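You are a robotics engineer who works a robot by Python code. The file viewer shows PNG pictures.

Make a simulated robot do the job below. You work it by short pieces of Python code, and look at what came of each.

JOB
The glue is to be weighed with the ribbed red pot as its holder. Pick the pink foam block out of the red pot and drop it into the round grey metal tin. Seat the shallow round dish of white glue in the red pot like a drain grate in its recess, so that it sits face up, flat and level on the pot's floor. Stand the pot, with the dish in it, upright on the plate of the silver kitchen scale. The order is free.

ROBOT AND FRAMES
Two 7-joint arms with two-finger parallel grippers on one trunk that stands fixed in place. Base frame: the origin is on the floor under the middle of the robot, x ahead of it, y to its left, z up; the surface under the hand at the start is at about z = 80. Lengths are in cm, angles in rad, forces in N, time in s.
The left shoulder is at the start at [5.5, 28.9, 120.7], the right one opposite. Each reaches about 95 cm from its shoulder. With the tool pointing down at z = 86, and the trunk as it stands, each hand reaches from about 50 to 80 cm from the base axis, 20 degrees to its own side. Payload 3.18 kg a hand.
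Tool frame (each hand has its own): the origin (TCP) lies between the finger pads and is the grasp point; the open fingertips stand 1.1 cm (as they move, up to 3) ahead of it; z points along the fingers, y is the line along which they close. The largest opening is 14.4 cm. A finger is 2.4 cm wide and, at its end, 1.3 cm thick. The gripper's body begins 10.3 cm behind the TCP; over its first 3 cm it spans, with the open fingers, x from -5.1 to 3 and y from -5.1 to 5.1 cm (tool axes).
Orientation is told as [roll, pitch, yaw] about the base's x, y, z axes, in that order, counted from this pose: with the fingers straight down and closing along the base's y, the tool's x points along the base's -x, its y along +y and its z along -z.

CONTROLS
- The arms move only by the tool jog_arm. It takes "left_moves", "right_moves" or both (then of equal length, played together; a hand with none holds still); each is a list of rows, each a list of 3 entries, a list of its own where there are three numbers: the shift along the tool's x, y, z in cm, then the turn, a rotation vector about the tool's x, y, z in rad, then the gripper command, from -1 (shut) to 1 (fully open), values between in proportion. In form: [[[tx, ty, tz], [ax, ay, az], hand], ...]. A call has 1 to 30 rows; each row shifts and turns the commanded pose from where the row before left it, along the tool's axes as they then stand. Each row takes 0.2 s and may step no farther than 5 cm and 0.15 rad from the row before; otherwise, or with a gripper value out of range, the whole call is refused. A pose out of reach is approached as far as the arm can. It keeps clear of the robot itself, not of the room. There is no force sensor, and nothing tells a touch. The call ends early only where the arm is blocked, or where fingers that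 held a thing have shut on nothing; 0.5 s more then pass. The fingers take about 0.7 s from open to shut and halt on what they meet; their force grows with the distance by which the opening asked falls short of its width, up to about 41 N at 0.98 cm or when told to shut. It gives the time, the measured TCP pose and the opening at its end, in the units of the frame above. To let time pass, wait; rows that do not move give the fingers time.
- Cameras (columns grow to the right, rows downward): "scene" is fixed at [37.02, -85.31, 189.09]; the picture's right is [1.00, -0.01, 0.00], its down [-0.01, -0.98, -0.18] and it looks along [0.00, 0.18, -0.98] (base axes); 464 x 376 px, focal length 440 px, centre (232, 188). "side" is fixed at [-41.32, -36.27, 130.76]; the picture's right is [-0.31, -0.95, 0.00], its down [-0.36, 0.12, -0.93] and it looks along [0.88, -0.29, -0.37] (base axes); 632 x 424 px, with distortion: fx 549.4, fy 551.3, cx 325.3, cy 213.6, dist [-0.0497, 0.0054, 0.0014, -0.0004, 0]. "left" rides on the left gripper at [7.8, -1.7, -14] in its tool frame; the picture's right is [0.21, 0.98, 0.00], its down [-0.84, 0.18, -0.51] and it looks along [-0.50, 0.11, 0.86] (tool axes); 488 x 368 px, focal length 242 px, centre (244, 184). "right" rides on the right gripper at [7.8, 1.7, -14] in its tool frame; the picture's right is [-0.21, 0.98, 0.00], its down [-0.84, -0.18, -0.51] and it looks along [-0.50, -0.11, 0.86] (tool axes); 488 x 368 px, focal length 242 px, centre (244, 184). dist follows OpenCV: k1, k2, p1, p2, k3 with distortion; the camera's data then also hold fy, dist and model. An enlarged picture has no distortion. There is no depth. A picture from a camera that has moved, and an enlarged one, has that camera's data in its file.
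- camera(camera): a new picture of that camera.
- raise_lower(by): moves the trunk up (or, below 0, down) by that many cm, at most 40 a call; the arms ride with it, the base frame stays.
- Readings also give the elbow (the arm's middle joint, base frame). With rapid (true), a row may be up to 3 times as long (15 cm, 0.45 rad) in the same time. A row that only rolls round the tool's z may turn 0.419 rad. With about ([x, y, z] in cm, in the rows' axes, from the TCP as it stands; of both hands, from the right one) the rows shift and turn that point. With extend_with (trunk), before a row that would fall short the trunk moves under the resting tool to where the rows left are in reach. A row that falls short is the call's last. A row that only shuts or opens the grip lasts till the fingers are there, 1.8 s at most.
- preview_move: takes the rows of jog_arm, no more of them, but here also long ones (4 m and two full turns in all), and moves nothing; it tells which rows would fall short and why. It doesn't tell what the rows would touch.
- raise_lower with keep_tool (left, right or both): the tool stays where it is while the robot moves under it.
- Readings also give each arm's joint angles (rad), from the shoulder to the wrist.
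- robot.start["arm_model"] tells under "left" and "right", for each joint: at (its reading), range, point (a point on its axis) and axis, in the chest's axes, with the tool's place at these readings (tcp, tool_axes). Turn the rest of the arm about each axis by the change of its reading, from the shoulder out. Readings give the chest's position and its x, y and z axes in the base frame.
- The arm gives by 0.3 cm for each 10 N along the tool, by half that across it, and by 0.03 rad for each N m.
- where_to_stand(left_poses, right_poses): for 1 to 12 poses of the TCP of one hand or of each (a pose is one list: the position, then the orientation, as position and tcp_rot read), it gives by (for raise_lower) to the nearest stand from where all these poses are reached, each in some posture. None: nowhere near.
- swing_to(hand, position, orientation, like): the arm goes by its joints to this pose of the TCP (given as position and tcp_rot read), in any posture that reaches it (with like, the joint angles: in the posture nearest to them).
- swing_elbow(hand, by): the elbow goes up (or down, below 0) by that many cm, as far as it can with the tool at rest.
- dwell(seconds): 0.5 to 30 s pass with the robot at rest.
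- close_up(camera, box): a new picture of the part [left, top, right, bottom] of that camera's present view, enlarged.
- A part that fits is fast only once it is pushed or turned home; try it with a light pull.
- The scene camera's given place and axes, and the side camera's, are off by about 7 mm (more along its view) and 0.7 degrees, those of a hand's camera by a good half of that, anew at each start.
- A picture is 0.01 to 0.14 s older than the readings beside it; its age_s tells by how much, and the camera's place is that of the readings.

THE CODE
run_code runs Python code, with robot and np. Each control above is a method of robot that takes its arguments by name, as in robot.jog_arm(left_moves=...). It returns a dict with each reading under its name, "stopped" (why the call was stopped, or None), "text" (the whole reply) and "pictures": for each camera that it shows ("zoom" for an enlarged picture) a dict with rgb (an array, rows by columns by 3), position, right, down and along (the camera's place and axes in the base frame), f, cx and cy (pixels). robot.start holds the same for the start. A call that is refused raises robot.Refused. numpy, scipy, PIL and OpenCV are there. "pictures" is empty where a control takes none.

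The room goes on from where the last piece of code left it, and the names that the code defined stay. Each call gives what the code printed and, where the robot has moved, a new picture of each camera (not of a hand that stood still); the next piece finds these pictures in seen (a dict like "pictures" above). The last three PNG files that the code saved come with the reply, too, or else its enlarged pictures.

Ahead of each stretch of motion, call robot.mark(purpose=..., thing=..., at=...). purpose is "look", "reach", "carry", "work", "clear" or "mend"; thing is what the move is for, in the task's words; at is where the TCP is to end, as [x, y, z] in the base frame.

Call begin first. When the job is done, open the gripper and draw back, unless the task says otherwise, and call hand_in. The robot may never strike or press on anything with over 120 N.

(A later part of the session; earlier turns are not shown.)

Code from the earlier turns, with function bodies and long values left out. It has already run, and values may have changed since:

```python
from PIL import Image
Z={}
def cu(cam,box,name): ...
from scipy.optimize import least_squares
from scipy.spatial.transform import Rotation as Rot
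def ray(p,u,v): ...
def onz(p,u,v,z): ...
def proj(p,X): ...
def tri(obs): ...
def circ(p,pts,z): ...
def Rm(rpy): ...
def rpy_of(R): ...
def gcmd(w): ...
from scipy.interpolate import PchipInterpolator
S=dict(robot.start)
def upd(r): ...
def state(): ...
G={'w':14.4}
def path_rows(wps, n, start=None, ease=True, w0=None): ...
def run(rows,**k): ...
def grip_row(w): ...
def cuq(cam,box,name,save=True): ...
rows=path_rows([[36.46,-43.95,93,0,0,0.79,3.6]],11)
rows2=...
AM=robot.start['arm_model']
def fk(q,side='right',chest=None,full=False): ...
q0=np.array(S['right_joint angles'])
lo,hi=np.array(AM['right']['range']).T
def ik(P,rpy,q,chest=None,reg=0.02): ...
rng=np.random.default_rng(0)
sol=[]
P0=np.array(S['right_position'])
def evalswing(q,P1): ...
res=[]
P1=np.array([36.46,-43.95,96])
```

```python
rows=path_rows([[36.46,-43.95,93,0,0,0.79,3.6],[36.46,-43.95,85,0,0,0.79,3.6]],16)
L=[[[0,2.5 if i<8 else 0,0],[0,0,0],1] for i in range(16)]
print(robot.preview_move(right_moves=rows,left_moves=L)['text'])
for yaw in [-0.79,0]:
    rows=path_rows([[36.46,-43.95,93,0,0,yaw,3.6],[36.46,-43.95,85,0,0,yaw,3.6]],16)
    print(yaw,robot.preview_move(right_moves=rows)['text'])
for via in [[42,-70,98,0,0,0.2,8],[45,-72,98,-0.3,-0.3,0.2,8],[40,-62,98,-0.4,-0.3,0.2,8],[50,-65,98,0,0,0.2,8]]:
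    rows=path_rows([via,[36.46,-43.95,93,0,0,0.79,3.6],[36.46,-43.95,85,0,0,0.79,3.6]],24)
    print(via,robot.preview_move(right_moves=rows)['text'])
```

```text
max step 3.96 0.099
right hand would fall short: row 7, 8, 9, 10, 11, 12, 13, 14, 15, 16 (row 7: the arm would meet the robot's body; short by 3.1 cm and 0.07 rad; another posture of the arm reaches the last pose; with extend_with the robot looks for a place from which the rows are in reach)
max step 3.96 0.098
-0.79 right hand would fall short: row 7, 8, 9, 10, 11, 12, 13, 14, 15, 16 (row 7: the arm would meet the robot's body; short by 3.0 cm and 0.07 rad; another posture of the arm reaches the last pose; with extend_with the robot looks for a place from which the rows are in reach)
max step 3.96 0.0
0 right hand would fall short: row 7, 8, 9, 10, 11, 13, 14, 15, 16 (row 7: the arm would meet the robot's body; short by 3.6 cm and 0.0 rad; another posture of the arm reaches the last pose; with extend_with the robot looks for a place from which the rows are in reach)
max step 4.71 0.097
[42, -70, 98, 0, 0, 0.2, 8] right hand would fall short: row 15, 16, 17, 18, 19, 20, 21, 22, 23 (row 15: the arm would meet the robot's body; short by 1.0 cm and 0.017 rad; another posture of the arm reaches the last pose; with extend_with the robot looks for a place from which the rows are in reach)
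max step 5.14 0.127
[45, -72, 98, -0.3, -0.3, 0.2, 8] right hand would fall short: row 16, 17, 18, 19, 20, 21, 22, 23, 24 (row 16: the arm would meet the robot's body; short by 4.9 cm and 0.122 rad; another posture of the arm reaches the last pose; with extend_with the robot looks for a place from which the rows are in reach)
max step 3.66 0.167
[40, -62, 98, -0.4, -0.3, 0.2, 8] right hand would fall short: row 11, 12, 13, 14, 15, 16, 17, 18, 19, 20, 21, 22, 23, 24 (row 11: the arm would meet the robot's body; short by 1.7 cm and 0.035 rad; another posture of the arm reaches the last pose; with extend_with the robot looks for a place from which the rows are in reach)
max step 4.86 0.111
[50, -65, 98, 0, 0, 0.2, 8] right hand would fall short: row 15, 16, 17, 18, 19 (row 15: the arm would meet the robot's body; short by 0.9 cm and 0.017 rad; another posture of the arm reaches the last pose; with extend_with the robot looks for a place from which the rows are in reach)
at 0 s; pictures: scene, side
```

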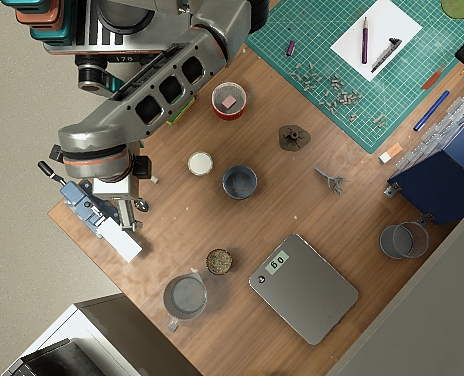

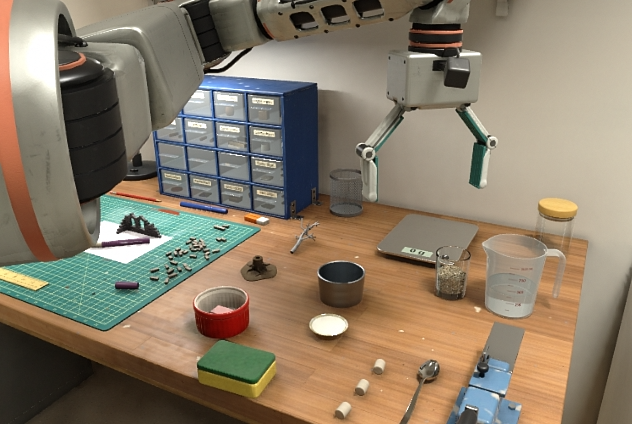

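```python
def jac(q,chest=None):
    p,R=fk(q,chest=chest);J=np.zeros((6,7))
    for i in range(7):
        d=np.zeros(7);d[i]=1e-4;p2,R2=fk(q+d,chest=chest)
        J[:3,i]=(p2-p)/1e-4;J[3:,i]=30*Rot.from_matrix(R2@R.T).as_rotvec()/1e-4
    return p,R,J
def step_ik(q,P,Rt,chest=None):
    q=q.copy()
    for k in range(12):
        p,R,J=jac(q,chest);e=np.r_[P-p,30*Rot.from_matrix(Rt@R.T).as_rotvec()]
        if np.linalg.norm(e)<0.01:break
        q=np.clip(q+J.T@np.linalg.solve(J@J.T+0.1*np.eye(6),e),lo,hi)
    return q,np.linalg.norm(e)
def emulate(rows,q=None,P=None,R=None,chest=None):
    q=np.array(S['right_joint angles']) if q is None else q
    P=np.array(S['right_position'],float) if P is None else P;R=Rm(S['right_tcp_rot']) if R is None else R
    for i,r in enumerate(rows):
        P=P+R@np.array(r[0]);R=R@Rot.from_rotvec(r[1]).as_matrix()
        q,e=step_ik(q,P,R,chest);print(i+1,P.round(1),q.round(2),fk(q,chest=chest,full=True)[2][3].round(1),round(e,2))
emulate(path_rows([[36.46,-43.95,93,0,0,0.79,3.6],[36.46,-43.95,85,0,0,0.79,3.6]],16))
def ik3(P,rpy,q3,qs,chest=None):
    Rt=Rm(rpy)
    def f(x):
        p,R=fk(x,chest=chest)
        return np.r_[p-P,30*Rot.from_matrix(Rt.T@R).as_rotvec(),30*(x[2]-q3)]
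    s=least_squares(f,qs);return s.x,np.linalg.norm(s.fun)
qs=np.array([2.29,-0.1,2.56,2.27,1.21,0.59,0.53])
for up in [0,8]:
    ch=(np.array([3.46,0.13,120.79+up]),np.array(S['chest axes']).T)
    for P in [[36.46,-43.95,85],[36.46,-43.95,93],[29.2,-59.8,84],[38.8,-65.3,90],[18.94,-69.49,107.22+up]]:
        for q3 in [2.2,2.4,2.5]:
            q,e=ik3(np.array(P),[0,0,0.79],q3,qs,ch);print(up,P,q.round(2),fk(q,chest=ch,full=True)[2][3].round(1),round(e,2))
```

```text
max step 3.96 0.099
1 [ 20.1 -67.8 107.2] [1.71 0.26 1.29 1.99 0.6  2.17 0.04] [ 39.5 -41.1 125.8] 0.0
2 [ 21.7 -65.5 107.1] [1.71 0.18 1.29 2.05 0.59 2.16 0.  ] [ 40.4 -38.2 125.9] 0.0
3 [ 23.6 -62.7 106.7] [ 1.71  0.08  1.3   2.11  0.59  2.15 -0.03] [ 41.2 -34.6 125.8] 0.0
4 [ 25.7 -59.6 106.2] [ 1.7  -0.03  1.31  2.17  0.59  2.14 -0.07] [ 41.7 -30.5 125.4] 0.0
5 [ 27.9 -56.4 105.3] [ 1.68 -0.15  1.33  2.22  0.61  2.14 -0.09] [ 41.7 -26.2 124.6] 0.0
6 [ 30.  -53.3 104.1] [ 1.65 -0.27  1.34  2.25  0.63  2.14 -0.11] [ 41.3 -22.1 123.4] 0.0
7 [ 31.9 -50.5 102.6] [ 1.61 -0.37  1.35  2.28  0.67  2.15 -0.11] [ 40.5 -18.4 121.9] 0.0
8 [ 33.6 -48.1 100.9] [ 1.54 -0.4   1.35  2.3   0.71  2.18 -0.13] [ 40.1 -17.3 119.5] 2.42
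9 [ 34.9 -46.2  98.9] [ 1.43 -0.4   1.3   2.31  0.73  2.27 -0.17] [ 39.8 -17.3 116. ] 5.32
10 [ 35.8 -44.9  96.9] [ 1.3  -0.4   1.23  2.31  0.73  2.39 -0.24] [ 38.9 -17.2 111.7] 6.97
11 [ 36.3 -44.2  94.9] [ 1.16 -0.4   1.15  2.31  0.72  2.54 -0.32] [ 37.4 -17.1 107.4] 7.24
12 [ 36.5 -44.   93. ] [ 1.04 -0.4   1.09  2.3   0.7   2.68 -0.39] [ 35.7 -17.1 103.9] 6.54
13 [ 36.5 -43.9  90.8] [ 0.94 -0.4   1.05  2.29  0.69  2.8  -0.43] [ 33.8 -17.  100.9] 5.64
14 [ 36.5 -43.9  88.4] [ 0.83 -0.4   1.02  2.28  0.73  2.86 -0.44] [ 31.7 -17.   98.2] 4.98
15 [ 36.5 -43.9  86.4] [ 0.76 -0.4   1.01  2.26  0.81  2.86 -0.38] [ 30.  -16.9  96.4] 4.65
16 [ 36.5 -43.9  85. ] [ 0.71 -0.4   0.99  2.25  0.87  2.86 -0.34] [ 28.7 -16.9  95.2] 4.26
0 [36.46, -43.95, 85] [ 1.86 -0.44  2.2   2.24  1.37  1.2   0.26] [ 38.7 -15.4 128. ] 0.0
0 [36.46, -43.95, 85] [ 2.05 -0.29  2.4   2.24  1.38  0.9   0.33] [ 38.4 -20.4 134.2] 0.0
0 [36.46, -43.95, 85] [ 2.14 -0.18  2.5   2.24  1.37  0.73  0.37] [ 37.7 -24.  137.3] 0.0
0 [36.46, -43.95, 93] [ 2.12 -0.44  2.2   2.29  1.11  1.16  0.38] [ 35.8 -15.5 136.3] 0.0
0 [36.46, -43.95, 93] [ 2.31 -0.28  2.4   2.29  1.06  0.85  0.55] [ 33.7 -20.8 142.5] 0.0
0 [36.46, -43.95, 93] [ 2.41 -0.17  2.5   2.29  0.98  0.68  0.68] [ 32.1 -24.6 145.4] 0.0
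0 [29.2, -59.8, 84] [1.99 0.18 2.2  2.08 1.27 0.91 0.  ] [ 38.7 -37.8 132.8] 0.0
0 [29.2, -59.8, 84] [2.38 0.51 2.4  2.08 0.84 0.32 0.52] [ 28.8 -48.4 140.9] 0.0
0 [29.2, -59.8, 84] [ 2.71  0.83  2.49  2.08 -1.12  0.38  2.28] [ 17.8 -57.  140.4] 0.63
0 [38.8, -65.3, 90] [2.12 0.23 2.2  1.75 0.78 0.96 0.51] [ 36.5 -39.5 136.7] 0.0
0 [38.8, -65.3, 90] [2.36 0.43 2.4  1.75 0.33 0.69 0.94] [ 30.3 -45.8 141.3] 0.0
0 [38.8, -65.3, 90] [ 2.48  0.57  2.5   1.75 -0.08  0.63  1.29] [ 26.1 -49.8 142.3] 0.0
0 [18.94, -69.49, 107.22] [ 3.85  0.74  2.15  1.94 -1.49  1.55  1.55] [ -9.1 -55.3 141.2] 2.11
0 [18.94, -69.49, 107.22] [ 3.8   0.8   2.27  1.9  -1.57  1.68  1.57] [ -6.9 -56.6 140.9] 6.05
0 [18.94, -69.49, 107.22] [ 3.78  0.84  2.33  1.87 -1.62  1.77  1.57] [ -5.7 -57.4 140.4] 7.96
8 [36.46, -43.95, 85] [ 1.62 -0.44  2.2   2.14  1.57  1.23  0.23] [ 39.5 -15.4 127.9] 0.0
8 [36.46, -43.95, 85] [ 1.79 -0.3   2.4   2.14  1.6   0.96  0.23] [ 40.6 -20.  133.6] 0.0
8 [36.46, -43.95, 85] [ 1.88 -0.2   2.5   2.14  1.62  0.81  0.22] [ 40.8 -23.3 136.4] 0.0
8 [36.46, -43.95, 93] [ 1.86 -0.44  2.2   2.24  1.37  1.2   0.26] [ 38.7 -15.4 136. ] 0.0
8 [36.46, -43.95, 93] [ 2.05 -0.29  2.4   2.24  1.38  0.9   0.33] [ 38.4 -20.4 142.2] 0.0
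8 [36.46, -43.95, 93] [ 2.14 -0.18  2.5   2.24  1.37  0.73  0.37] [ 37.7 -24.  145.3] 0.0
8 [29.2, -59.8, 84] [ 1.64  0.11  2.2   1.98  1.49  1.14 -0.1 ] [ 41.4 -35.1 128.6] 0.0
8 [29.2, -59.8, 84] [ 1.9   0.34  2.4   1.98  1.46  0.7  -0.05] [ 38.2 -42.8 136.9] 0.0
8 [29.2, -59.8, 84] [2.06 0.51 2.5  1.98 1.39 0.42 0.02] [ 34.1 -48.2 140.4] 0.0
8 [38.8, -65.3, 90] [1.85 0.21 2.2  1.68 1.06 1.03 0.35] [ 39.9 -38.8 135.9] 0.0
8 [38.8, -65.3, 90] [2.06 0.39 2.4  1.68 0.79 0.72 0.61] [ 35.9 -44.5 141.5] 0.0
8 [38.8, -65.3, 90] [2.17 0.5  2.5  1.68 0.51 0.58 0.86] [ 32.8 -48.  143.4] 0.0
8 [18.94, -69.49, 115.22] [ 3.85  0.74  2.15  1.94 -1.49  1.55  1.55] [ -9.1 -55.3 149.2] 2.11
8 [18.94, -69.49, 115.22] [ 3.8   0.8   2.27  1.9  -1.57  1.68  1.57] [ -6.9 -56.6 148.9] 6.05
8 [18.94, -69.49, 115.22] [ 3.78  0.84  2.33  1.87 -1.62  1.77  1.57] [ -5.7 -57.4 148.4] 7.96
at 0 s; pictures: none, as the robot has not moved
```

```python
P1=np.array([36.46,-43.95,96])
q,e=ik3(P1,[0,0,0.79],2.47,qs);print(q.round(2),e,evalswing(q,P1))
robot.mark(purpose='reach',thing='pink foam block',at=[36.46,-43.95,84.9])
r=robot.swing_to(hand='right',position=P1.tolist(),orientation=[0,0,0.79],like=q.tolist());upd(r);state()
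```

```text
[ 2.48 -0.2   2.47  2.3   0.85  0.74  0.76] 2.9797232204039745e-11 (np.float64(4.7051227666032105), np.float64(95.24217827798483))
Traceback (most recent call last):
  File "code12", line 5, in <module>
    r=robot.swing_to(hand='right',position=P1.tolist(),orientation=[0,0,0.79],like=q.tolist());upd(r);state()
Refused: it found no way there; nothing moved
at 0 s; pictures: scene, side
```

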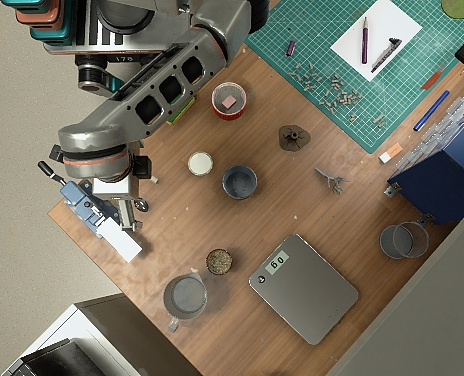

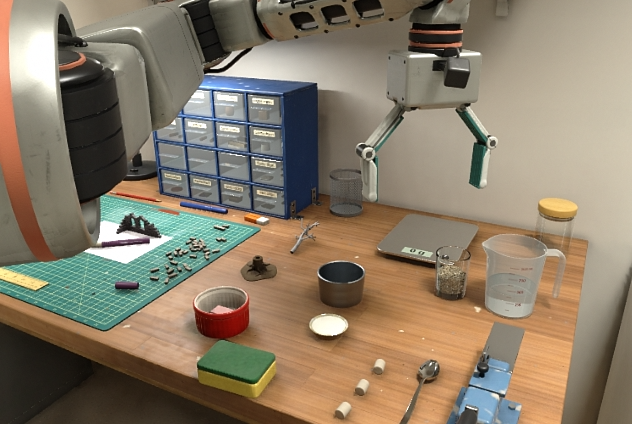

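```python
import io,contextlib
def pv(wps,n,extra=0,**k):
    with contextlib.redirect_stdout(io.StringIO()): rows=path_rows(wps,n,**k)
    rows=rows+[[[0,0,0],[0,0,0],rows[-1][2]]]*extra
    t=robot.preview_move(right_moves=rows)['text']
    return t.split('; another')[0].split('; with ext')[0]
for a in [0,0.1,0.2,0.3,0.45]:
    print(a,pv([[36.46,-43.95,93,0,-a,0.79,3.6],[36.46,-43.95,85,0,-a,0.79,3.6]],24,6))
for a in [0.15,0.3]:
    print('in',a,pv([[36.46,-43.95,93,0,a,-0.79,3.6],[36.46,-43.95,85,0,a,-0.79,3.6]],24,6))
for via in [[29,-60,92,0,0,0.4,6],[38,-62,92,0,0,0.4,6],[45,-58,93,0,0,0.4,6]]:
    print(via,pv([via,[36.46,-43.95,91,0,0,0.79,3.6],[36.46,-43.95,85,0,0,0.79,3.6]],26,4))
```

```text
0 right hand would fall short: row 10, 11, 12, 13, 14, 15, 16, 17, 18, 19, 20, 21, 22, 23, 24 (row 10: the arm would meet the robot's body; short by 2.3 cm and 0.052 rad
0.1 right hand would fall short: row 10, 11, 12, 13, 14, 16, 17, 18, 19, 20, 21, 22, 23, 24 (row 10: the arm would meet the robot's body; short by 1.6 cm and 0.035 rad
0.2 right hand would fall short: row 11, 12, 13, 14, 16, 17, 18, 19, 20, 21, 22, 23, 24 (row 11: the arm would meet the robot's body; short by 2.2 cm and 0.052 rad
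0.3 right hand would fall short: row 12, 13, 14, 15, 17, 18, 19, 20, 21, 22, 23, 24 (row 12: the arm would meet the robot's body; short by 2.1 cm and 0.052 rad
0.45 right hand would fall short: row 14, 15, 16, 17, 18, 19, 20, 21, 22, 23, 24 (row 14: the arm would meet the robot's body; short by 1.6 cm and 0.035 rad
in 0.15 right hand would fall short: row 10, 11, 12, 13, 14, 15, 16, 17, 18, 19, 20, 21, 22, 23, 24 (row 10: the arm would meet the robot's body; short by 1.4 cm and 0.035 rad
in 0.3 right hand would fall short: row 10, 11, 12, 13, 14, 15, 16, 17, 18, 19, 20, 21, 22, 23, 24 (row 10: the arm would meet the robot's body; short by 0.7 cm and 0.017 rad
[29, -60, 92, 0, 0, 0.4, 6] right hand would fall short: row 15, 16, 17, 18, 19, 20, 21 (row 15: the arm would meet the robot's body; short by 0.7 cm and 0.017 rad
[38, -62, 92, 0, 0, 0.4, 6] right hand would fall short: row 16, 17, 18, 19, 20, 21 (row 16: the arm would meet the robot's body; short by 1.1 cm and 0.017 rad
[45, -58, 93, 0, 0, 0.4, 6] right hand would fall short: row 16, 17, 18, 19, 20, 21 (row 16: the arm would meet the robot's body; short by 0.8 cm and 0.017 rad
at 0 s; pictures: scene, side
```

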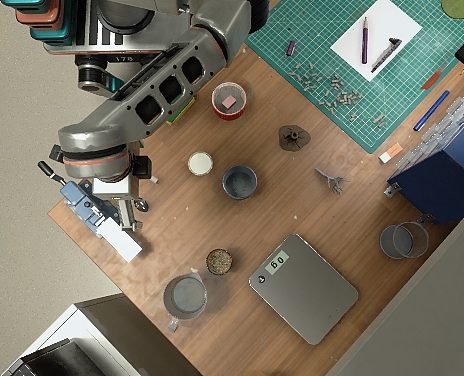

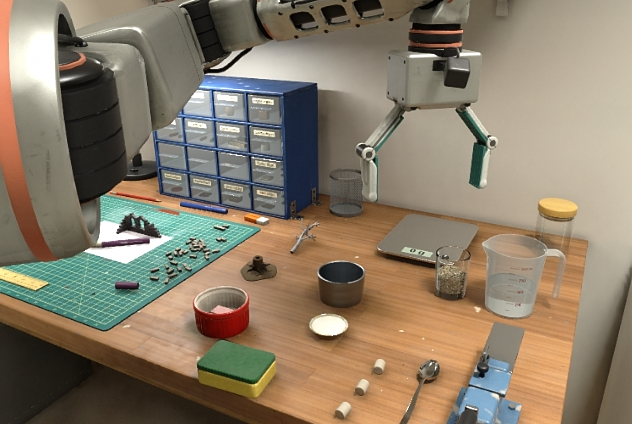

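```python
robot.mark(purpose='reach',thing='pink foam block',at=[36.46,-43.95,84.9])
for P1,q3 in [([32.5,-50,97],2.38),([31,-52,98],2.3),([29.5,-54.5,99],2.2)]:
    P1=np.array(P1,float)
    q,e=ik3(P1,[0,0,0.65],q3,qs);print(q.round(2),e,evalswing(q,P1),fk(q,full=True)[2][3].round(1))
    try:
        r=robot.swing_to(hand='right',position=P1.tolist(),orientation=[0,0,0.65],like=q.tolist());upd(r);state();break
    except robot.Refused as ex: print('refused',ex)
print(pv([[36.46,-43.95,91,0,0,0.79,3.6],[36.46,-43.95,84.8,0,0,0.79,3.6]],12))
```

```text
[2.59 0.02 2.38 2.3  0.64 0.62 0.93] 2.7963740263349778e-14 (np.float64(6.696848729700336), np.float64(95.72898177048154)) [ 27.2 -31.7 150. ]
refused it found no way there; nothing moved
[2.6  0.04 2.3  2.29 0.61 0.66 0.86] 5.219979285595809e-14 (np.float64(6.352191590584508), np.float64(96.8184571178615)) [ 26.7 -32.4 150.2]
refused it found no way there; nothing moved
[2.58 0.05 2.2  2.27 0.61 0.73 0.74] 5.86816989218616e-14 (np.float64(5.721902744105399), np.float64(98.02170559888563)) [ 27. -33. 150.]
refused it found no way there; nothing moved
right hand would fall short: row 5, 6, 7, 8, 9, 10, 11, 12 (row 5: the arm would meet the robot's body; short by 1.6 cm and 0.035 rad
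at 0 s; pictures: scene, side
```

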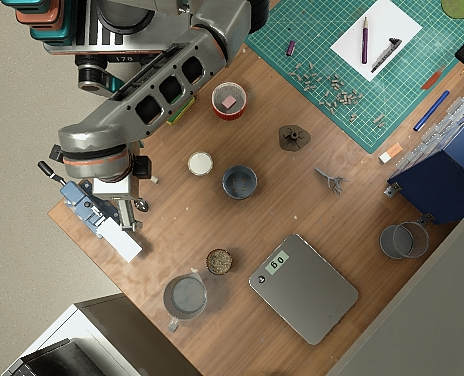

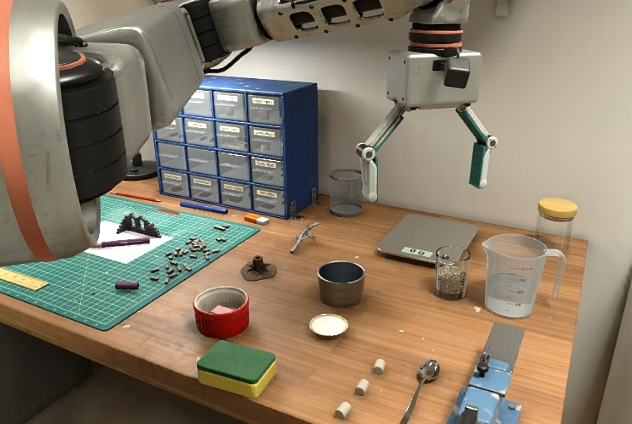

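```python
def ik_el(P,rpy,ez,qs,chest=None):
    Rt=Rm(rpy)
    def f(x):
        p,R,pts=fk(x,chest=chest,full=True)
        return np.r_[p-P,30*Rot.from_matrix(Rt.T@R).as_rotvec(),pts[3][2]-ez]
    s=least_squares(f,qs);return s.x,np.linalg.norm(s.fun)
for ez in [140,146,151]:
    q,e=ik_el(P0,[0,0,0],ez,q0);print(ez,q.round(2),e)
    emulate(path_rows([[36.46,-43.95,93,0,0,0.79,3.6],[36.46,-43.95,85,0,0,0.79,3.6]],8),q=q)
for P in [[30,-54,96],[31,-52,96],[32,-51,95],[33,-49.5,95]]:
    print(P,pv([P+[0,0,0.65,3.6]],10))
```

```text
140 [2.18 0.24 1.51 1.95 0.61 1.54 0.55] 1.9332814556505005e-14
max step 7.89 0.195
1 [ 21.7 -65.5 107.1] [2.18 0.11 1.55 2.05 0.62 1.51 0.49] [ 35.3 -35.8 140.5] 0.0
2 [ 25.7 -59.6 106.2] [ 2.17 -0.08  1.64  2.17  0.66  1.48  0.42] [ 36.2 -28.9 140.5] 0.0
3 [ 30.  -53.3 104.1] [ 2.15 -0.28  1.75  2.25  0.73  1.46  0.37] [ 36.3 -21.7 139.1] 0.0
4 [ 33.6 -48.1 100.9] [ 2.12 -0.4   1.9   2.29  0.85  1.42  0.35] [ 35.9 -17.2 137.4] 0.96
5 [ 35.8 -44.9  96.9] [ 2.16 -0.4   2.09  2.3   0.98  1.26  0.39] [ 35.5 -17.  137.9] 2.37
6 [ 36.5 -44.   93. ] [ 2.14 -0.4   2.22  2.29  1.11  1.12  0.4 ] [ 35.8 -16.8 137.2] 0.86
7 [ 36.5 -44.   88.4] [ 2.05 -0.39  2.28  2.27  1.27  1.06  0.34] [ 37.5 -17.2 134.1] 0.0
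8 [ 36.5 -44.   85. ] [ 1.97 -0.36  2.32  2.24  1.38  1.03  0.3 ] [ 38.7 -18.  131.6] 0.0
146 [2.42 0.24 1.63 1.95 0.5  1.29 0.8 ] 2.9587735859998716e-14
max step 7.89 0.195
1 [ 21.7 -65.5 107.1] [2.42 0.12 1.69 2.05 0.52 1.25 0.75] [ 30.  -36.3 146.8] 0.0
2 [ 25.7 -59.6 106.2] [ 2.42 -0.04  1.81  2.17  0.56  1.2   0.69] [ 30.7 -30.3 147.1] 0.0
3 [ 30.  -53.3 104.1] [ 2.41 -0.2   1.97  2.25  0.65  1.15  0.63] [ 31.1 -24.4 146.4] 0.0
4 [ 33.6 -48.1 100.9] [ 2.38 -0.31  2.14  2.29  0.79  1.09  0.59] [ 31.6 -20.2 144.8] 0.0
5 [ 35.8 -44.9  96.9] [ 2.33 -0.35  2.27  2.3   0.94  1.02  0.54] [ 32.8 -18.4 142.7] 0.0
6 [ 36.5 -44.   93. ] [ 2.25 -0.34  2.34  2.29  1.08  0.95  0.48] [ 34.5 -18.9 140.6] 0.0
7 [ 36.5 -44.   88.4] [ 2.16 -0.28  2.4   2.27  1.26  0.88  0.41] [ 36.7 -20.5 137.8] 0.0
8 [ 36.5 -44.   85. ] [ 2.08 -0.25  2.44  2.24  1.38  0.84  0.34] [ 38.2 -21.7 135.4] 0.0
151 [2.69 0.27 1.76 1.95 0.25 1.06 1.14] 1.8051081529342936e-10
max step 7.89 0.195
1 [ 21.7 -65.5 107.1] [2.7  0.18 1.85 2.05 0.26 1.01 1.11] [ 22.  -38.2 151.9] 0.0
2 [ 25.7 -59.6 106.2] [2.71 0.06 2.   2.17 0.31 0.94 1.08] [ 22.6 -33.7 152.7] 0.0
3 [ 30.  -53.3 104.1] [ 2.7  -0.04  2.19  2.25  0.39  0.85  1.05] [ 23.4 -29.9 152.6] 0.0
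4 [ 33.6 -48.1 100.9] [ 2.67 -0.08  2.39  2.29  0.5   0.73  1.04] [ 24.9 -28.1 151.7] 0.01
5 [ 35.8 -44.9  96.9] [ 2.6  -0.06  2.54  2.3   0.61  0.59  1.03] [ 27.1 -28.5 150.2] 0.0
6 [ 36.5 -44.   93. ] [ 2.51 -0.01  2.57  2.29  0.78  0.48  0.94] [ 29.7 -29.9 148.1] 2.38
7 [ 36.5 -44.   88.4] [2.4  0.06 2.57 2.28 1.02 0.37 0.77] [ 32.4 -32.5 145.2] 5.47
8 [ 36.5 -44.   85. ] [2.3  0.06 2.57 2.25 1.28 0.37 0.54] [ 34.8 -32.8 142.2] 6.78
[30, -54, 96] right hand would fall short: row 10 (row 10: the arm would meet the robot's body; short by 0.9 cm and 0.017 rad
[31, -52, 96] right hand would fall short: row 9, 10 (row 9: the arm would meet the robot's body; short by 1.7 cm and 0.052 rad
[32, -51, 95] right hand would fall short: row 8, 9, 10 (row 8: the arm would meet the robot's body; short by 0.9 cm and 0.017 rad
[33, -49.5, 95] right hand would fall short: row 8, 9, 10 (row 8: the arm would meet the robot's body; short by 2.6 cm and 0.07 rad
at 0 s; pictures: scene, side
```

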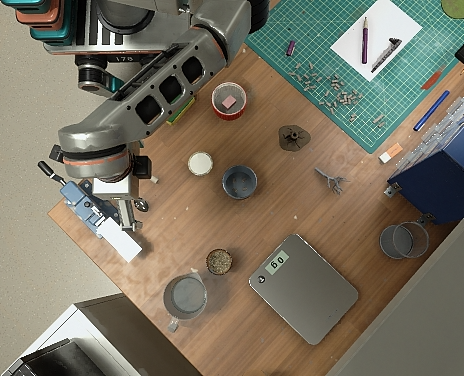

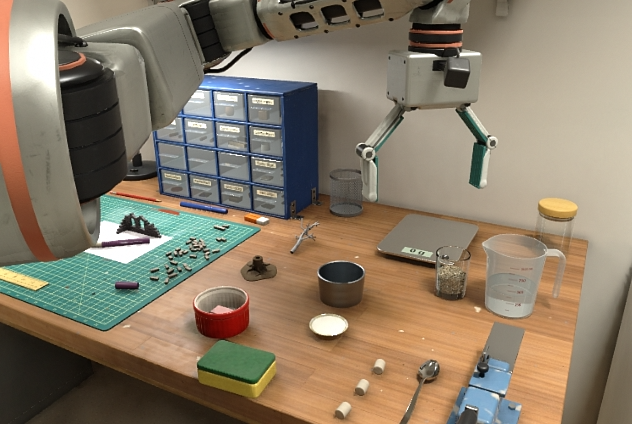

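```python
robot.mark(purpose='reach',thing='pink foam block',at=[36.46,-43.95,84.9])
r=robot.swing_elbow(hand='right',by=23);upd(r);state();print(r['text'][:300])
print(pv([[36.46,-43.95,91,0,0,0.79,3.6]],12))
print(pv([[36.46,-43.95,91,0,0,0.79,3.6],[36.46,-43.95,84.8,0,0,0.79,3.6]],18))
```

```text
{'time_s': 2.2, 'right_position': [18.94, -69.51, 107.2], 'right_tcp_rot': [0.0, -0.001, -0.002], 'right_gripper_width': 14.41, 'right_joint angles': [2.557, 0.248, 1.696, 1.955, 0.386, 1.159, 0.963], 'right_elbow': [25.7, -40.71, 148.98], 'chest position': [3.51, 0.04, 120.69], 'stopped': None}
time_s: 2.2
left_position: [41.46, -6.52, 111.51]
left_tcp_rot: [-0.001, 0.002, 0.004]
left_gripper_width: 14.37
left_joint angles: [1.871, 0.028, -1.419, 1.618, -2.007, 2.115, -2.234]
left_elbow: [40.34, 26.68, 131.26]
right_position: [18.94, -69.51, 107.2]
right_tcp_rot: [0.0, -0.001, -0.002]
righ
right hand would fall short: row 8, 9, 10, 11, 12 (row 8: the arm would meet the robot's body; short by 3.5 cm and 0.087 rad
right hand would fall short: row 8, 9, 10, 11, 12, 13, 14, 15, 16, 17, 18 (row 8: the arm would meet the robot's body; short by 3.1 cm and 0.07 rad
at 2 s; pictures: scene, side
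```

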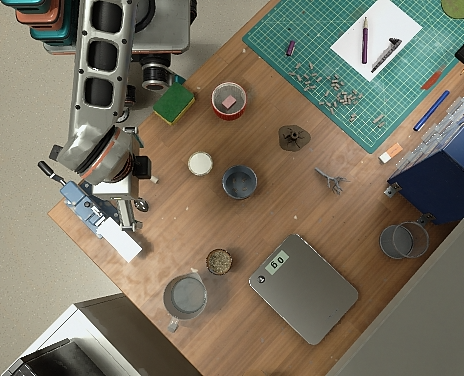

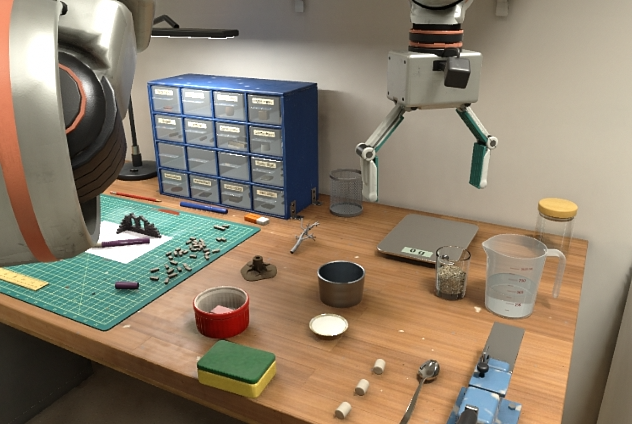

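```python
import re
def probe(wps,n):
    with contextlib.redirect_stdout(io.StringIO()): rows=path_rows(wps,n,ease=False)
    t=robot.preview_move(right_moves=rows)['text']
    m=re.search(r'row ([\d, ]+)',t);bad=[int(x) for x in m.group(1).replace(',',' ').split()] if m and 'short' in t else []
    print(t.split('; another')[0])
    q=np.array(S['right_joint angles']);P=np.array(S['right_position'],float);R=Rm(S['right_tcp_rot'])
    for i,r in enumerate(rows):
        P=P+R@np.array(r[0]);R=R@Rot.from_rotvec(r[1]).as_matrix()
        q,e=step_ik(q,P,R)
        if bad and (abs(i+1-bad[0]+0.5)<1 or abs(i+1-bad[-1]-0.5)<1): print('  ',i+1,'X' if i+1 in bad else 'ok',P.round(1),q.round(2))
probe([[14,-54,100,0,0,0,4]],20)
probe([[29,-60,90,0,0,0.4,4],[36.46,-43.95,89,0,0,0.79,4],[36.46,-43.95,85,0,0,0.79,4]],30)
probe([[38,-60,95,0,0,0.4,4],[45,-46,95,0,0,0.79,4],[34,-43,95,0,0,0.79,4]],30)
probe([[38,-60,95,0,0,0.4,4],[45,-46,85,0,0,0.79,4],[32,-42,85,0,0,0.79,4]],30)
```

```text
right hand would fall short: row 20 (row 20: joint 4 at its end (1 is at the shoulder); short by 0.9 cm and 0.0 rad; the last pose is in reach with the trunk moved by -5.0 cm; with extend_with the robot looks for a place from which the rows are in reach)
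   19 ok [ 14.2 -54.8 100.4] [2.65 0.1  1.78 2.51 0.72 0.73 0.81]
   20 X [ 14. -54. 100.] [2.66 0.1  1.79 2.51 0.75 0.7  0.8 ]
right hand would fall short: row 25, 26, 27, 28, 29, 30 (row 25: the arm would meet the robot's body; short by 1.2 cm and 0.017 rad
   24 ok [ 35.5 -46.2  89.4] [2.42 0.07 2.57 2.27 0.96 0.42 0.79]
   25 X [ 36.  -45.1  89.3] [2.4  0.02 2.57 2.28 1.02 0.45 0.73]
   30 X [ 36.5 -43.9  85. ] [ 2.21 -0.09  2.57  2.25  1.35  0.58  0.42]
right hand would fall short: row 22, 23, 24, 25, 26 (row 22: the arm would meet the robot's body; short by 1.5 cm and 0.035 rad
   21 ok [ 44.3 -48.8  95. ] [ 2.34 -0.1   2.44  1.98  0.68  0.86  0.95]
   22 X [ 44.7 -47.4  95. ] [ 2.35 -0.13  2.46  1.99  0.69  0.86  0.95]
   26 X [ 42.9 -44.3  95. ] [ 2.4  -0.19  2.51  2.1   0.74  0.8   0.93]
   27 ok [ 41.1 -43.8  95. ] [ 2.42 -0.19  2.52  2.16  0.77  0.76  0.91]
right hand would fall short: row 20, 21, 22, 23, 24, 25, 26, 27, 28 (row 20: the arm would meet the robot's body; short by 0.7 cm and 0.017 rad
   19 ok [ 43.5 -50.9  87.5] [2.2  0.02 2.49 1.94 0.85 0.7  0.9 ]
   20 X [ 44.2 -49.3  86.4] [2.19 0.01 2.53 1.94 0.87 0.67 0.89]
   28 X [ 37.5 -42.6  85. ] [ 2.18 -0.16  2.57  2.24  1.35  0.64  0.47]
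   29 ok [ 34.8 -42.3  85. ] [ 2.19 -0.16  2.57  2.32  1.47  0.64  0.32]
at 2 s; pictures: scene, side
```

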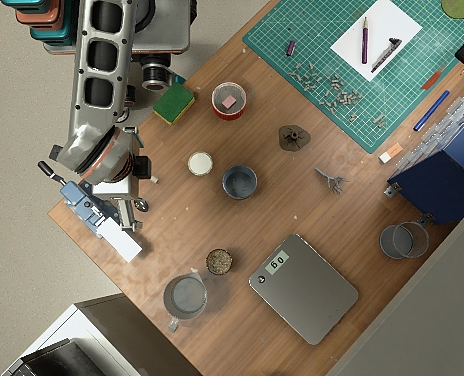

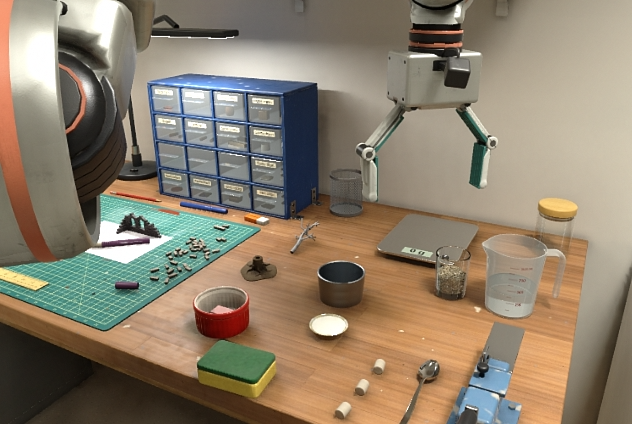

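```python
Ls=list(S['left_position'])+list(S['left_tcp_rot'])+[14.4]
for tgt in [[30,-30,118],[34,-30,122],[20,-20,112],[15,0,105]]:
    with contextlib.redirect_stdout(io.StringIO()): L=path_rows([tgt+[0,0,0,14.4]],20,start=Ls,ease=False)
    print(tgt,robot.preview_move(left_moves=L)['text'])
with contextlib.redirect_stdout(io.StringIO()):
    rows=path_rows([[29,-60,90,0,0,0.4,4],[36.46,-43.95,89,0,0,0.79,4],[36.46,-43.95,85,0,0,0.79,4]],30,ease=False)
L=[[[0,2.5 if i<8 else 0,0],[0,0,0],1] for i in range(30)]
print(robot.preview_move(right_moves=rows,left_moves=L)['text'])
print(robot.preview_move(right_moves=rows,left_moves=L).keys())
```

```text
[30, -30, 118] left hand would fall short: row 10, 11, 12, 13, 14, 15, 16, 17, 18, 19, 20 (row 10: the arm would meet the robot's body; short by 1.3 cm and 0.0 rad; no clear posture reaches the last pose from here; with extend_with the robot looks for a place from which the rows are in reach)
[34, -30, 122] left hand would fall short: row 9, 10, 11, 12, 13, 14, 15, 16, 17, 18, 19, 20 (row 9: the arm would meet the robot's body; short by 0.5 cm and 0.0 rad; no clear posture reaches the last pose from here; with extend_with the robot looks for a place from which the rows are in reach)
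[20, -20, 112] left hand would fall short: row 14, 15, 16, 17, 18, 19, 20 (row 14: the arm would meet the robot's body; short by 0.9 cm and 0.0 rad; no clear posture reaches the last pose from here; it does with the tool turned by [-0.367, 0.367, 0.0] rad about the base axes; with extend_with the robot looks for a place from which the rows are in reach)
[15, 0, 105] left hand would fall short: row 14, 15, 16, 17, 18, 19, 20 (row 14: the arm would meet the robot's body; short by 0.8 cm and 0.0 rad; no clear posture reaches the last pose from here; it does with the tool turned by [0.0, 0.524, 0.0] rad about the base axes; with extend_with the robot looks for a place from which the rows are in reach)
right hand would fall short: row 25, 26, 27, 28, 29, 30 (row 25: the arm would meet the robot's body; short by 1.2 cm and 0.017 rad; another posture of the arm reaches the last pose; with extend_with the robot looks for a place from which the rows are in reach)
dict_keys(['stopped', 'text', 'right hand would fall short', 'pictures'])
at 2 s; pictures: scene, side
```

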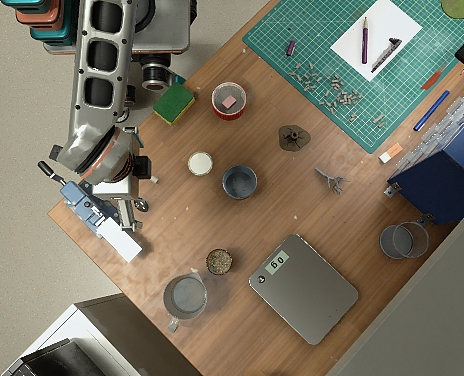

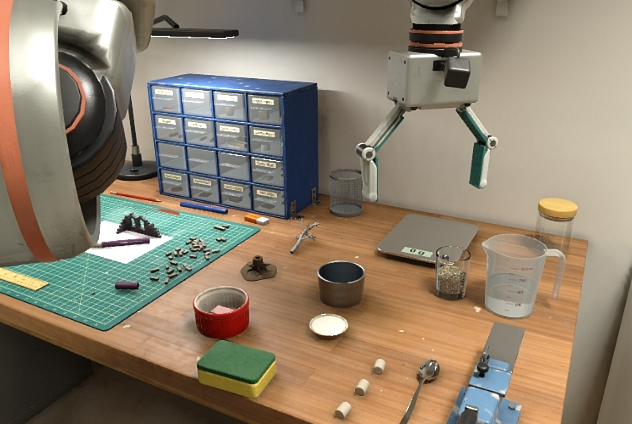

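```python
def jacs(q,side):
    p,R=fk(q,side);J=np.zeros((6,7))
    for i in range(7):
        d=np.zeros(7);d[i]=1e-4;p2,R2=fk(q+d,side)
        J[:3,i]=(p2-p)/1e-4;J[3:,i]=30*Rot.from_matrix(R2@R.T).as_rotvec()/1e-4
    return p,R,J
def probeL(tgt,n=20):
    with contextlib.redirect_stdout(io.StringIO()): rows=path_rows([tgt+[0,0,0,14.4]],n,start=Ls,ease=False)
    t=robot.preview_move(left_moves=rows)['text']
    m=re.search(r'row ([\d, ]+)',t);bad=[int(x) for x in m.group(1).replace(',',' ').split()] if m and 'short' in t else [n+1]
    print(tgt,t.split('(')[-1][:70])
    q=np.array(S['left_joint angles']);P=np.array(S['left_position'],float);R=Rm(S['left_tcp_rot'])
    for i,r in enumerate(rows):
        P=P+R@np.array(r[0]);R=R@Rot.from_rotvec(r[1]).as_matrix()
        for k in range(6):
            p,Rr,J=jacs(q,'left');e=np.r_[P-p,30*Rot.from_matrix(R@Rr.T).as_rotvec()];q=q+J.T@np.linalg.solve(J@J.T+0.1*np.eye(6),e)
        if abs(i+1-bad[0]+0.5)<1: print('  ',i+1,P.round(1),q.round(2),fk(q,'left',full=True)[2][3].round(1))
for tgt in [[30,-30,118],[34,-30,122],[20,-20,112],[36,-25,95],[36,-25,85],[30,-25,135]]: probeL(tgt)
```

```text
[30, -30, 118] row 10: the arm would meet the robot's body; short by 1.3 cm and 0.0 r
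   9 [ 36.3 -17.1 114.4] [ 1.95 -0.27 -1.38  1.36 -1.99  2.14 -2.19] [ 37.3  16.1 133.3]
   10 [ 35.7 -18.3 114.8] [ 1.97 -0.31 -1.37  1.32 -1.99  2.15 -2.2 ] [ 36.7  14.9 133.5]
[34, -30, 122] row 9: the arm would meet the robot's body; short by 0.5 cm and 0.0 ra
   8 [ 38.5 -15.9 115.7] [ 1.98 -0.24 -1.39  1.32 -1.98  2.16 -2.27] [ 37.4  17.2 134.2]
   9 [ 38.1 -17.1 116.2] [ 1.99 -0.28 -1.39  1.27 -1.97  2.17 -2.28] [ 36.7  16.  134.5]
[20, -20, 112] row 14: the arm would meet the robot's body; short by 0.9 cm and 0.0 r
   13 [ 27.5 -15.3 111.8] [ 1.87 -0.27 -1.31  1.66 -2.02  2.14 -1.89] [ 38.2  16.2 130.9]
   14 [ 26.4 -16.  111.9] [ 1.88 -0.3  -1.3   1.65 -2.02  2.14 -1.87] [ 37.8  15.3 130.9]
[36, -25, 95] row 15: the arm would meet the robot's body; short by 1.1 cm and 0.0 r
   14 [ 37.6 -19.5 100. ] [ 1.68 -0.33 -1.53  1.37 -2.13  1.96 -2.08] [ 38.8  14.3 123.7]
   15 [ 37.4 -20.4  99.1] [ 1.67 -0.35 -1.54  1.34 -2.14  1.94 -2.08] [ 38.5  13.3 123.2]
[36, -25, 85] row 15: the arm would meet the robot's body; short by 0.8 cm and 0.0 r
   14 [ 37.6 -19.5  93. ] [ 1.55 -0.33 -1.61  1.37 -2.2   1.87 -2.03] [ 38.9  14.3 119.2]
   15 [ 37.4 -20.4  91.6] [ 1.53 -0.35 -1.62  1.34 -2.21  1.85 -2.03] [ 38.5  13.3 118.3]
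[30, -25, 135] row 10: the arm would meet the robot's body; short by 1.1 cm and 0.0 r
   9 [ 36.3 -14.8 122.1] [ 2.11 -0.23 -1.34  1.29 -1.92  2.25 -2.32] [ 35.5  17.7 138.3]
   10 [ 35.7 -15.8 123.3] [ 2.14 -0.26 -1.33  1.24 -1.91  2.27 -2.34] [ 34.6  16.7 139.1]
at 2 s; pictures: scene, side
```

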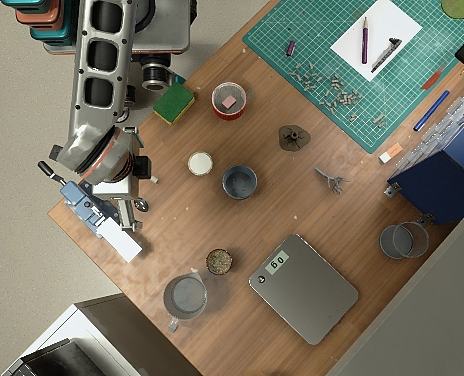

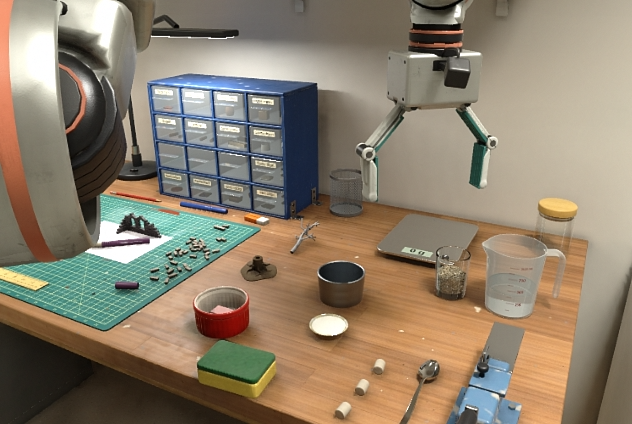

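```python
for a in [0.1,0.15,0.2,0.25,0.3]:
    print(a,pv([[36.46,-43.95,91,0,-a,0.79,3.6],[36.46,-43.95,84.8,0,-a,0.79,3.6]],18))
    print(a,pv([[29,-56,94,0,-a*0.8,0.55,5],[36.46,-43.95,90,0,-a,0.79,3.6],[36.46,-43.95,84.8,0,-a,0.79,3.6]],18))
```

```text
0.1 right hand would fall short: row 8, 9, 10, 11, 13, 14, 15, 16, 17, 18 (row 8: the arm would meet the robot's body; short by 2.9 cm and 0.07 rad
0.1 right hand would fall short: row 15, 16, 17, 18 (row 15: the arm would meet the robot's body; short by 0.7 cm and 0.0 rad
0.15 right hand would fall short: row 8, 9, 10, 11, 12, 13, 14, 15, 16, 17, 18 (row 8: the arm would meet the robot's body; short by 1.1 cm and 0.017 rad
0.15 right hand would fall short: row 18 (row 18: the arm would meet the robot's body; short by 0.6 cm and 0.0 rad
0.2 right hand would fall short: row 5, 6, 7, 8, 9, 10 (row 5: the arm would meet the robot's body; short by 3.4 cm and 0.087 rad
0.2 every row is in reach
0.25 right hand would fall short: row 5, 6, 7, 8, 9 (row 5: the arm would meet the robot's body; short by 3.4 cm and 0.087 rad
0.25 every row is in reach
0.3 right hand would fall short: row 5, 6, 7, 8, 9 (row 5: the arm would meet the robot's body; short by 3.4 cm and 0.087 rad
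0.3 every row is in reach
at 2 s; pictures: scene, side
```

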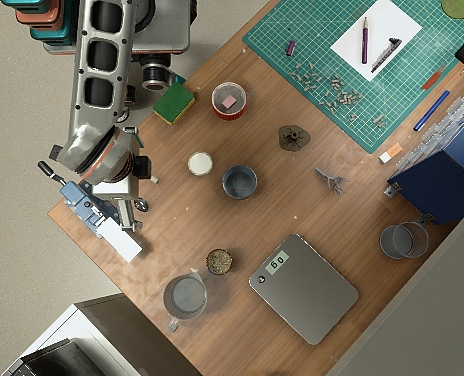

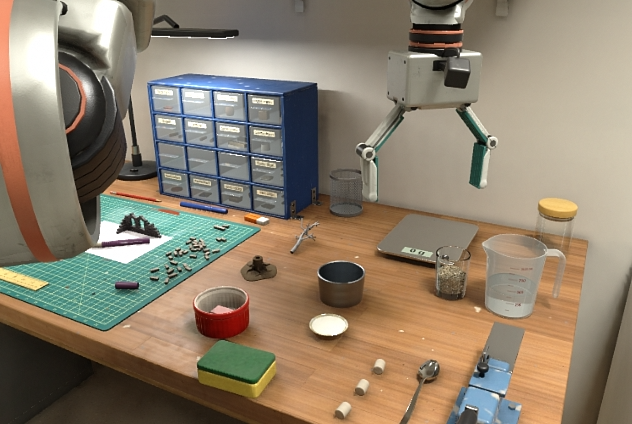

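```python
wps=[[29,-56,94,0,-0.16,0.55,5],[35.7,-44.7,90,0,-0.2,0.79,3.4]]
t=pv(wps,14);print(t)
if 'every' in t:
    robot.mark(purpose='reach',thing='pink foam block',at=[36.05,-44.36,85.0])
    r=run(path_rows(wps,14))
    cuq('right',[0,0,488,368],'h1_full',False)
    cuq('right',[150,90,340,234],'h1_pot')
    cuq('side',[160,235,290,345],'s1_pot')
    cuq('scene',[195,70,265,132],'c1_pot')
```

```text
every row is in reach
max step 3.24 0.083
{'time_s': 5.6, 'right_position': [35.73, -44.75, 89.8], 'right_tcp_rot': [-0.005, -0.195, 0.793], 'right_gripper_width': 3.42, 'right_joint angles': [2.496, 0.222, 2.566, 2.327, 1.22, 0.457, 0.342], 'right_elbow': [29.02, -38.2, 146.61], 'chest position': [3.46, -0.05, 120.81], 'stopped': None}
at 6 s; pictures: scene, right, side, h1_pot.png, s1_pot.png, c1_pot.png
```

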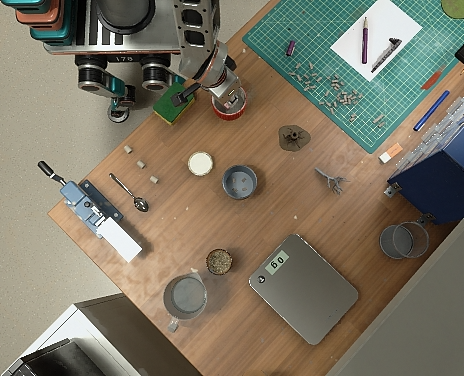

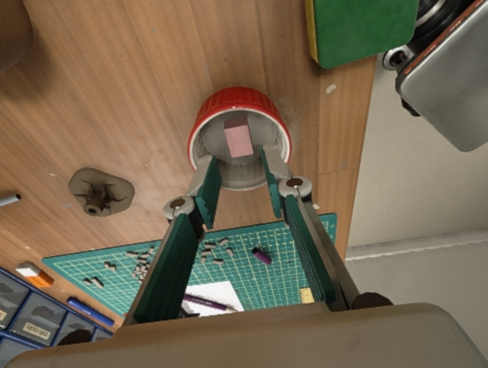

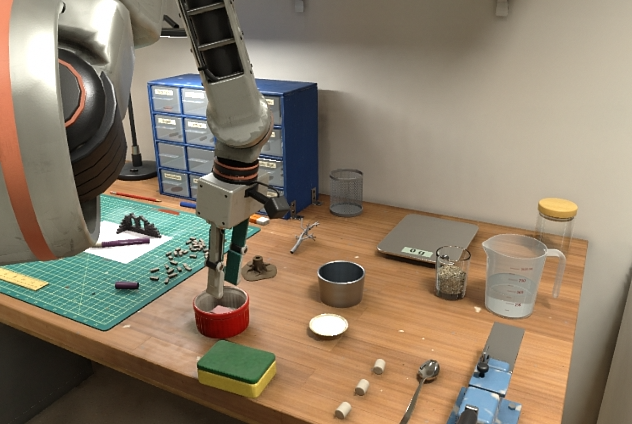

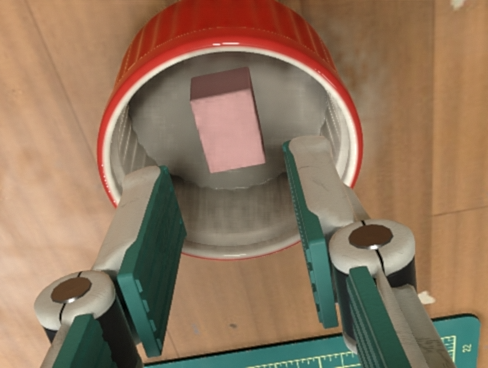

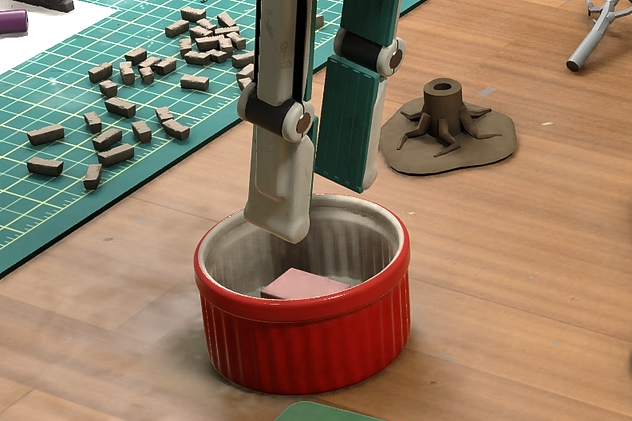

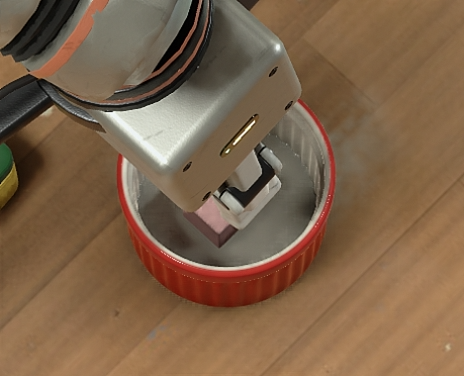

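```python
cuq('right',[0,140,160,290],'h1_stump')
cuq('scene',[265,110,415,210],'c1_stump')
cuq('side',[225,205,335,290],'s1_stump')
```

```text
at 6 s; pictures: h1_stump.png, c1_stump.png, s1_stump.png
```

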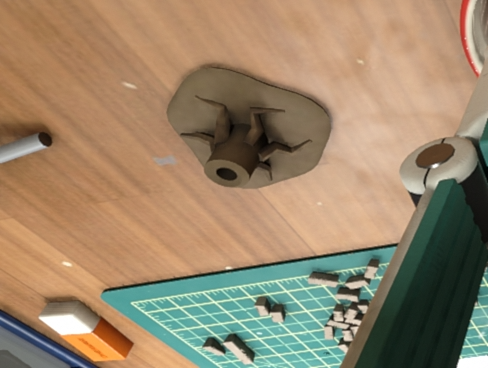

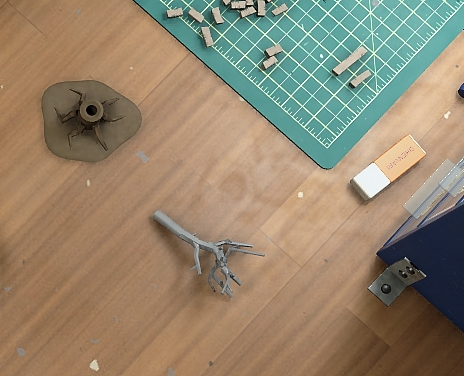

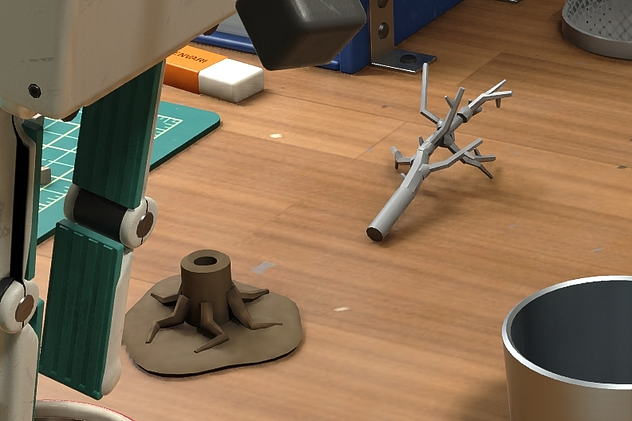

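```python
cuq('right',[280,40,380,115],'h1_fleck')
cuq('scene',[140,30,310,130],'c1_fleck')
cuq('side',[90,270,230,370],'s1_fleck')
```

```text
at 6 s; pictures: h1_fleck.png, c1_fleck.png, s1_fleck.png
```

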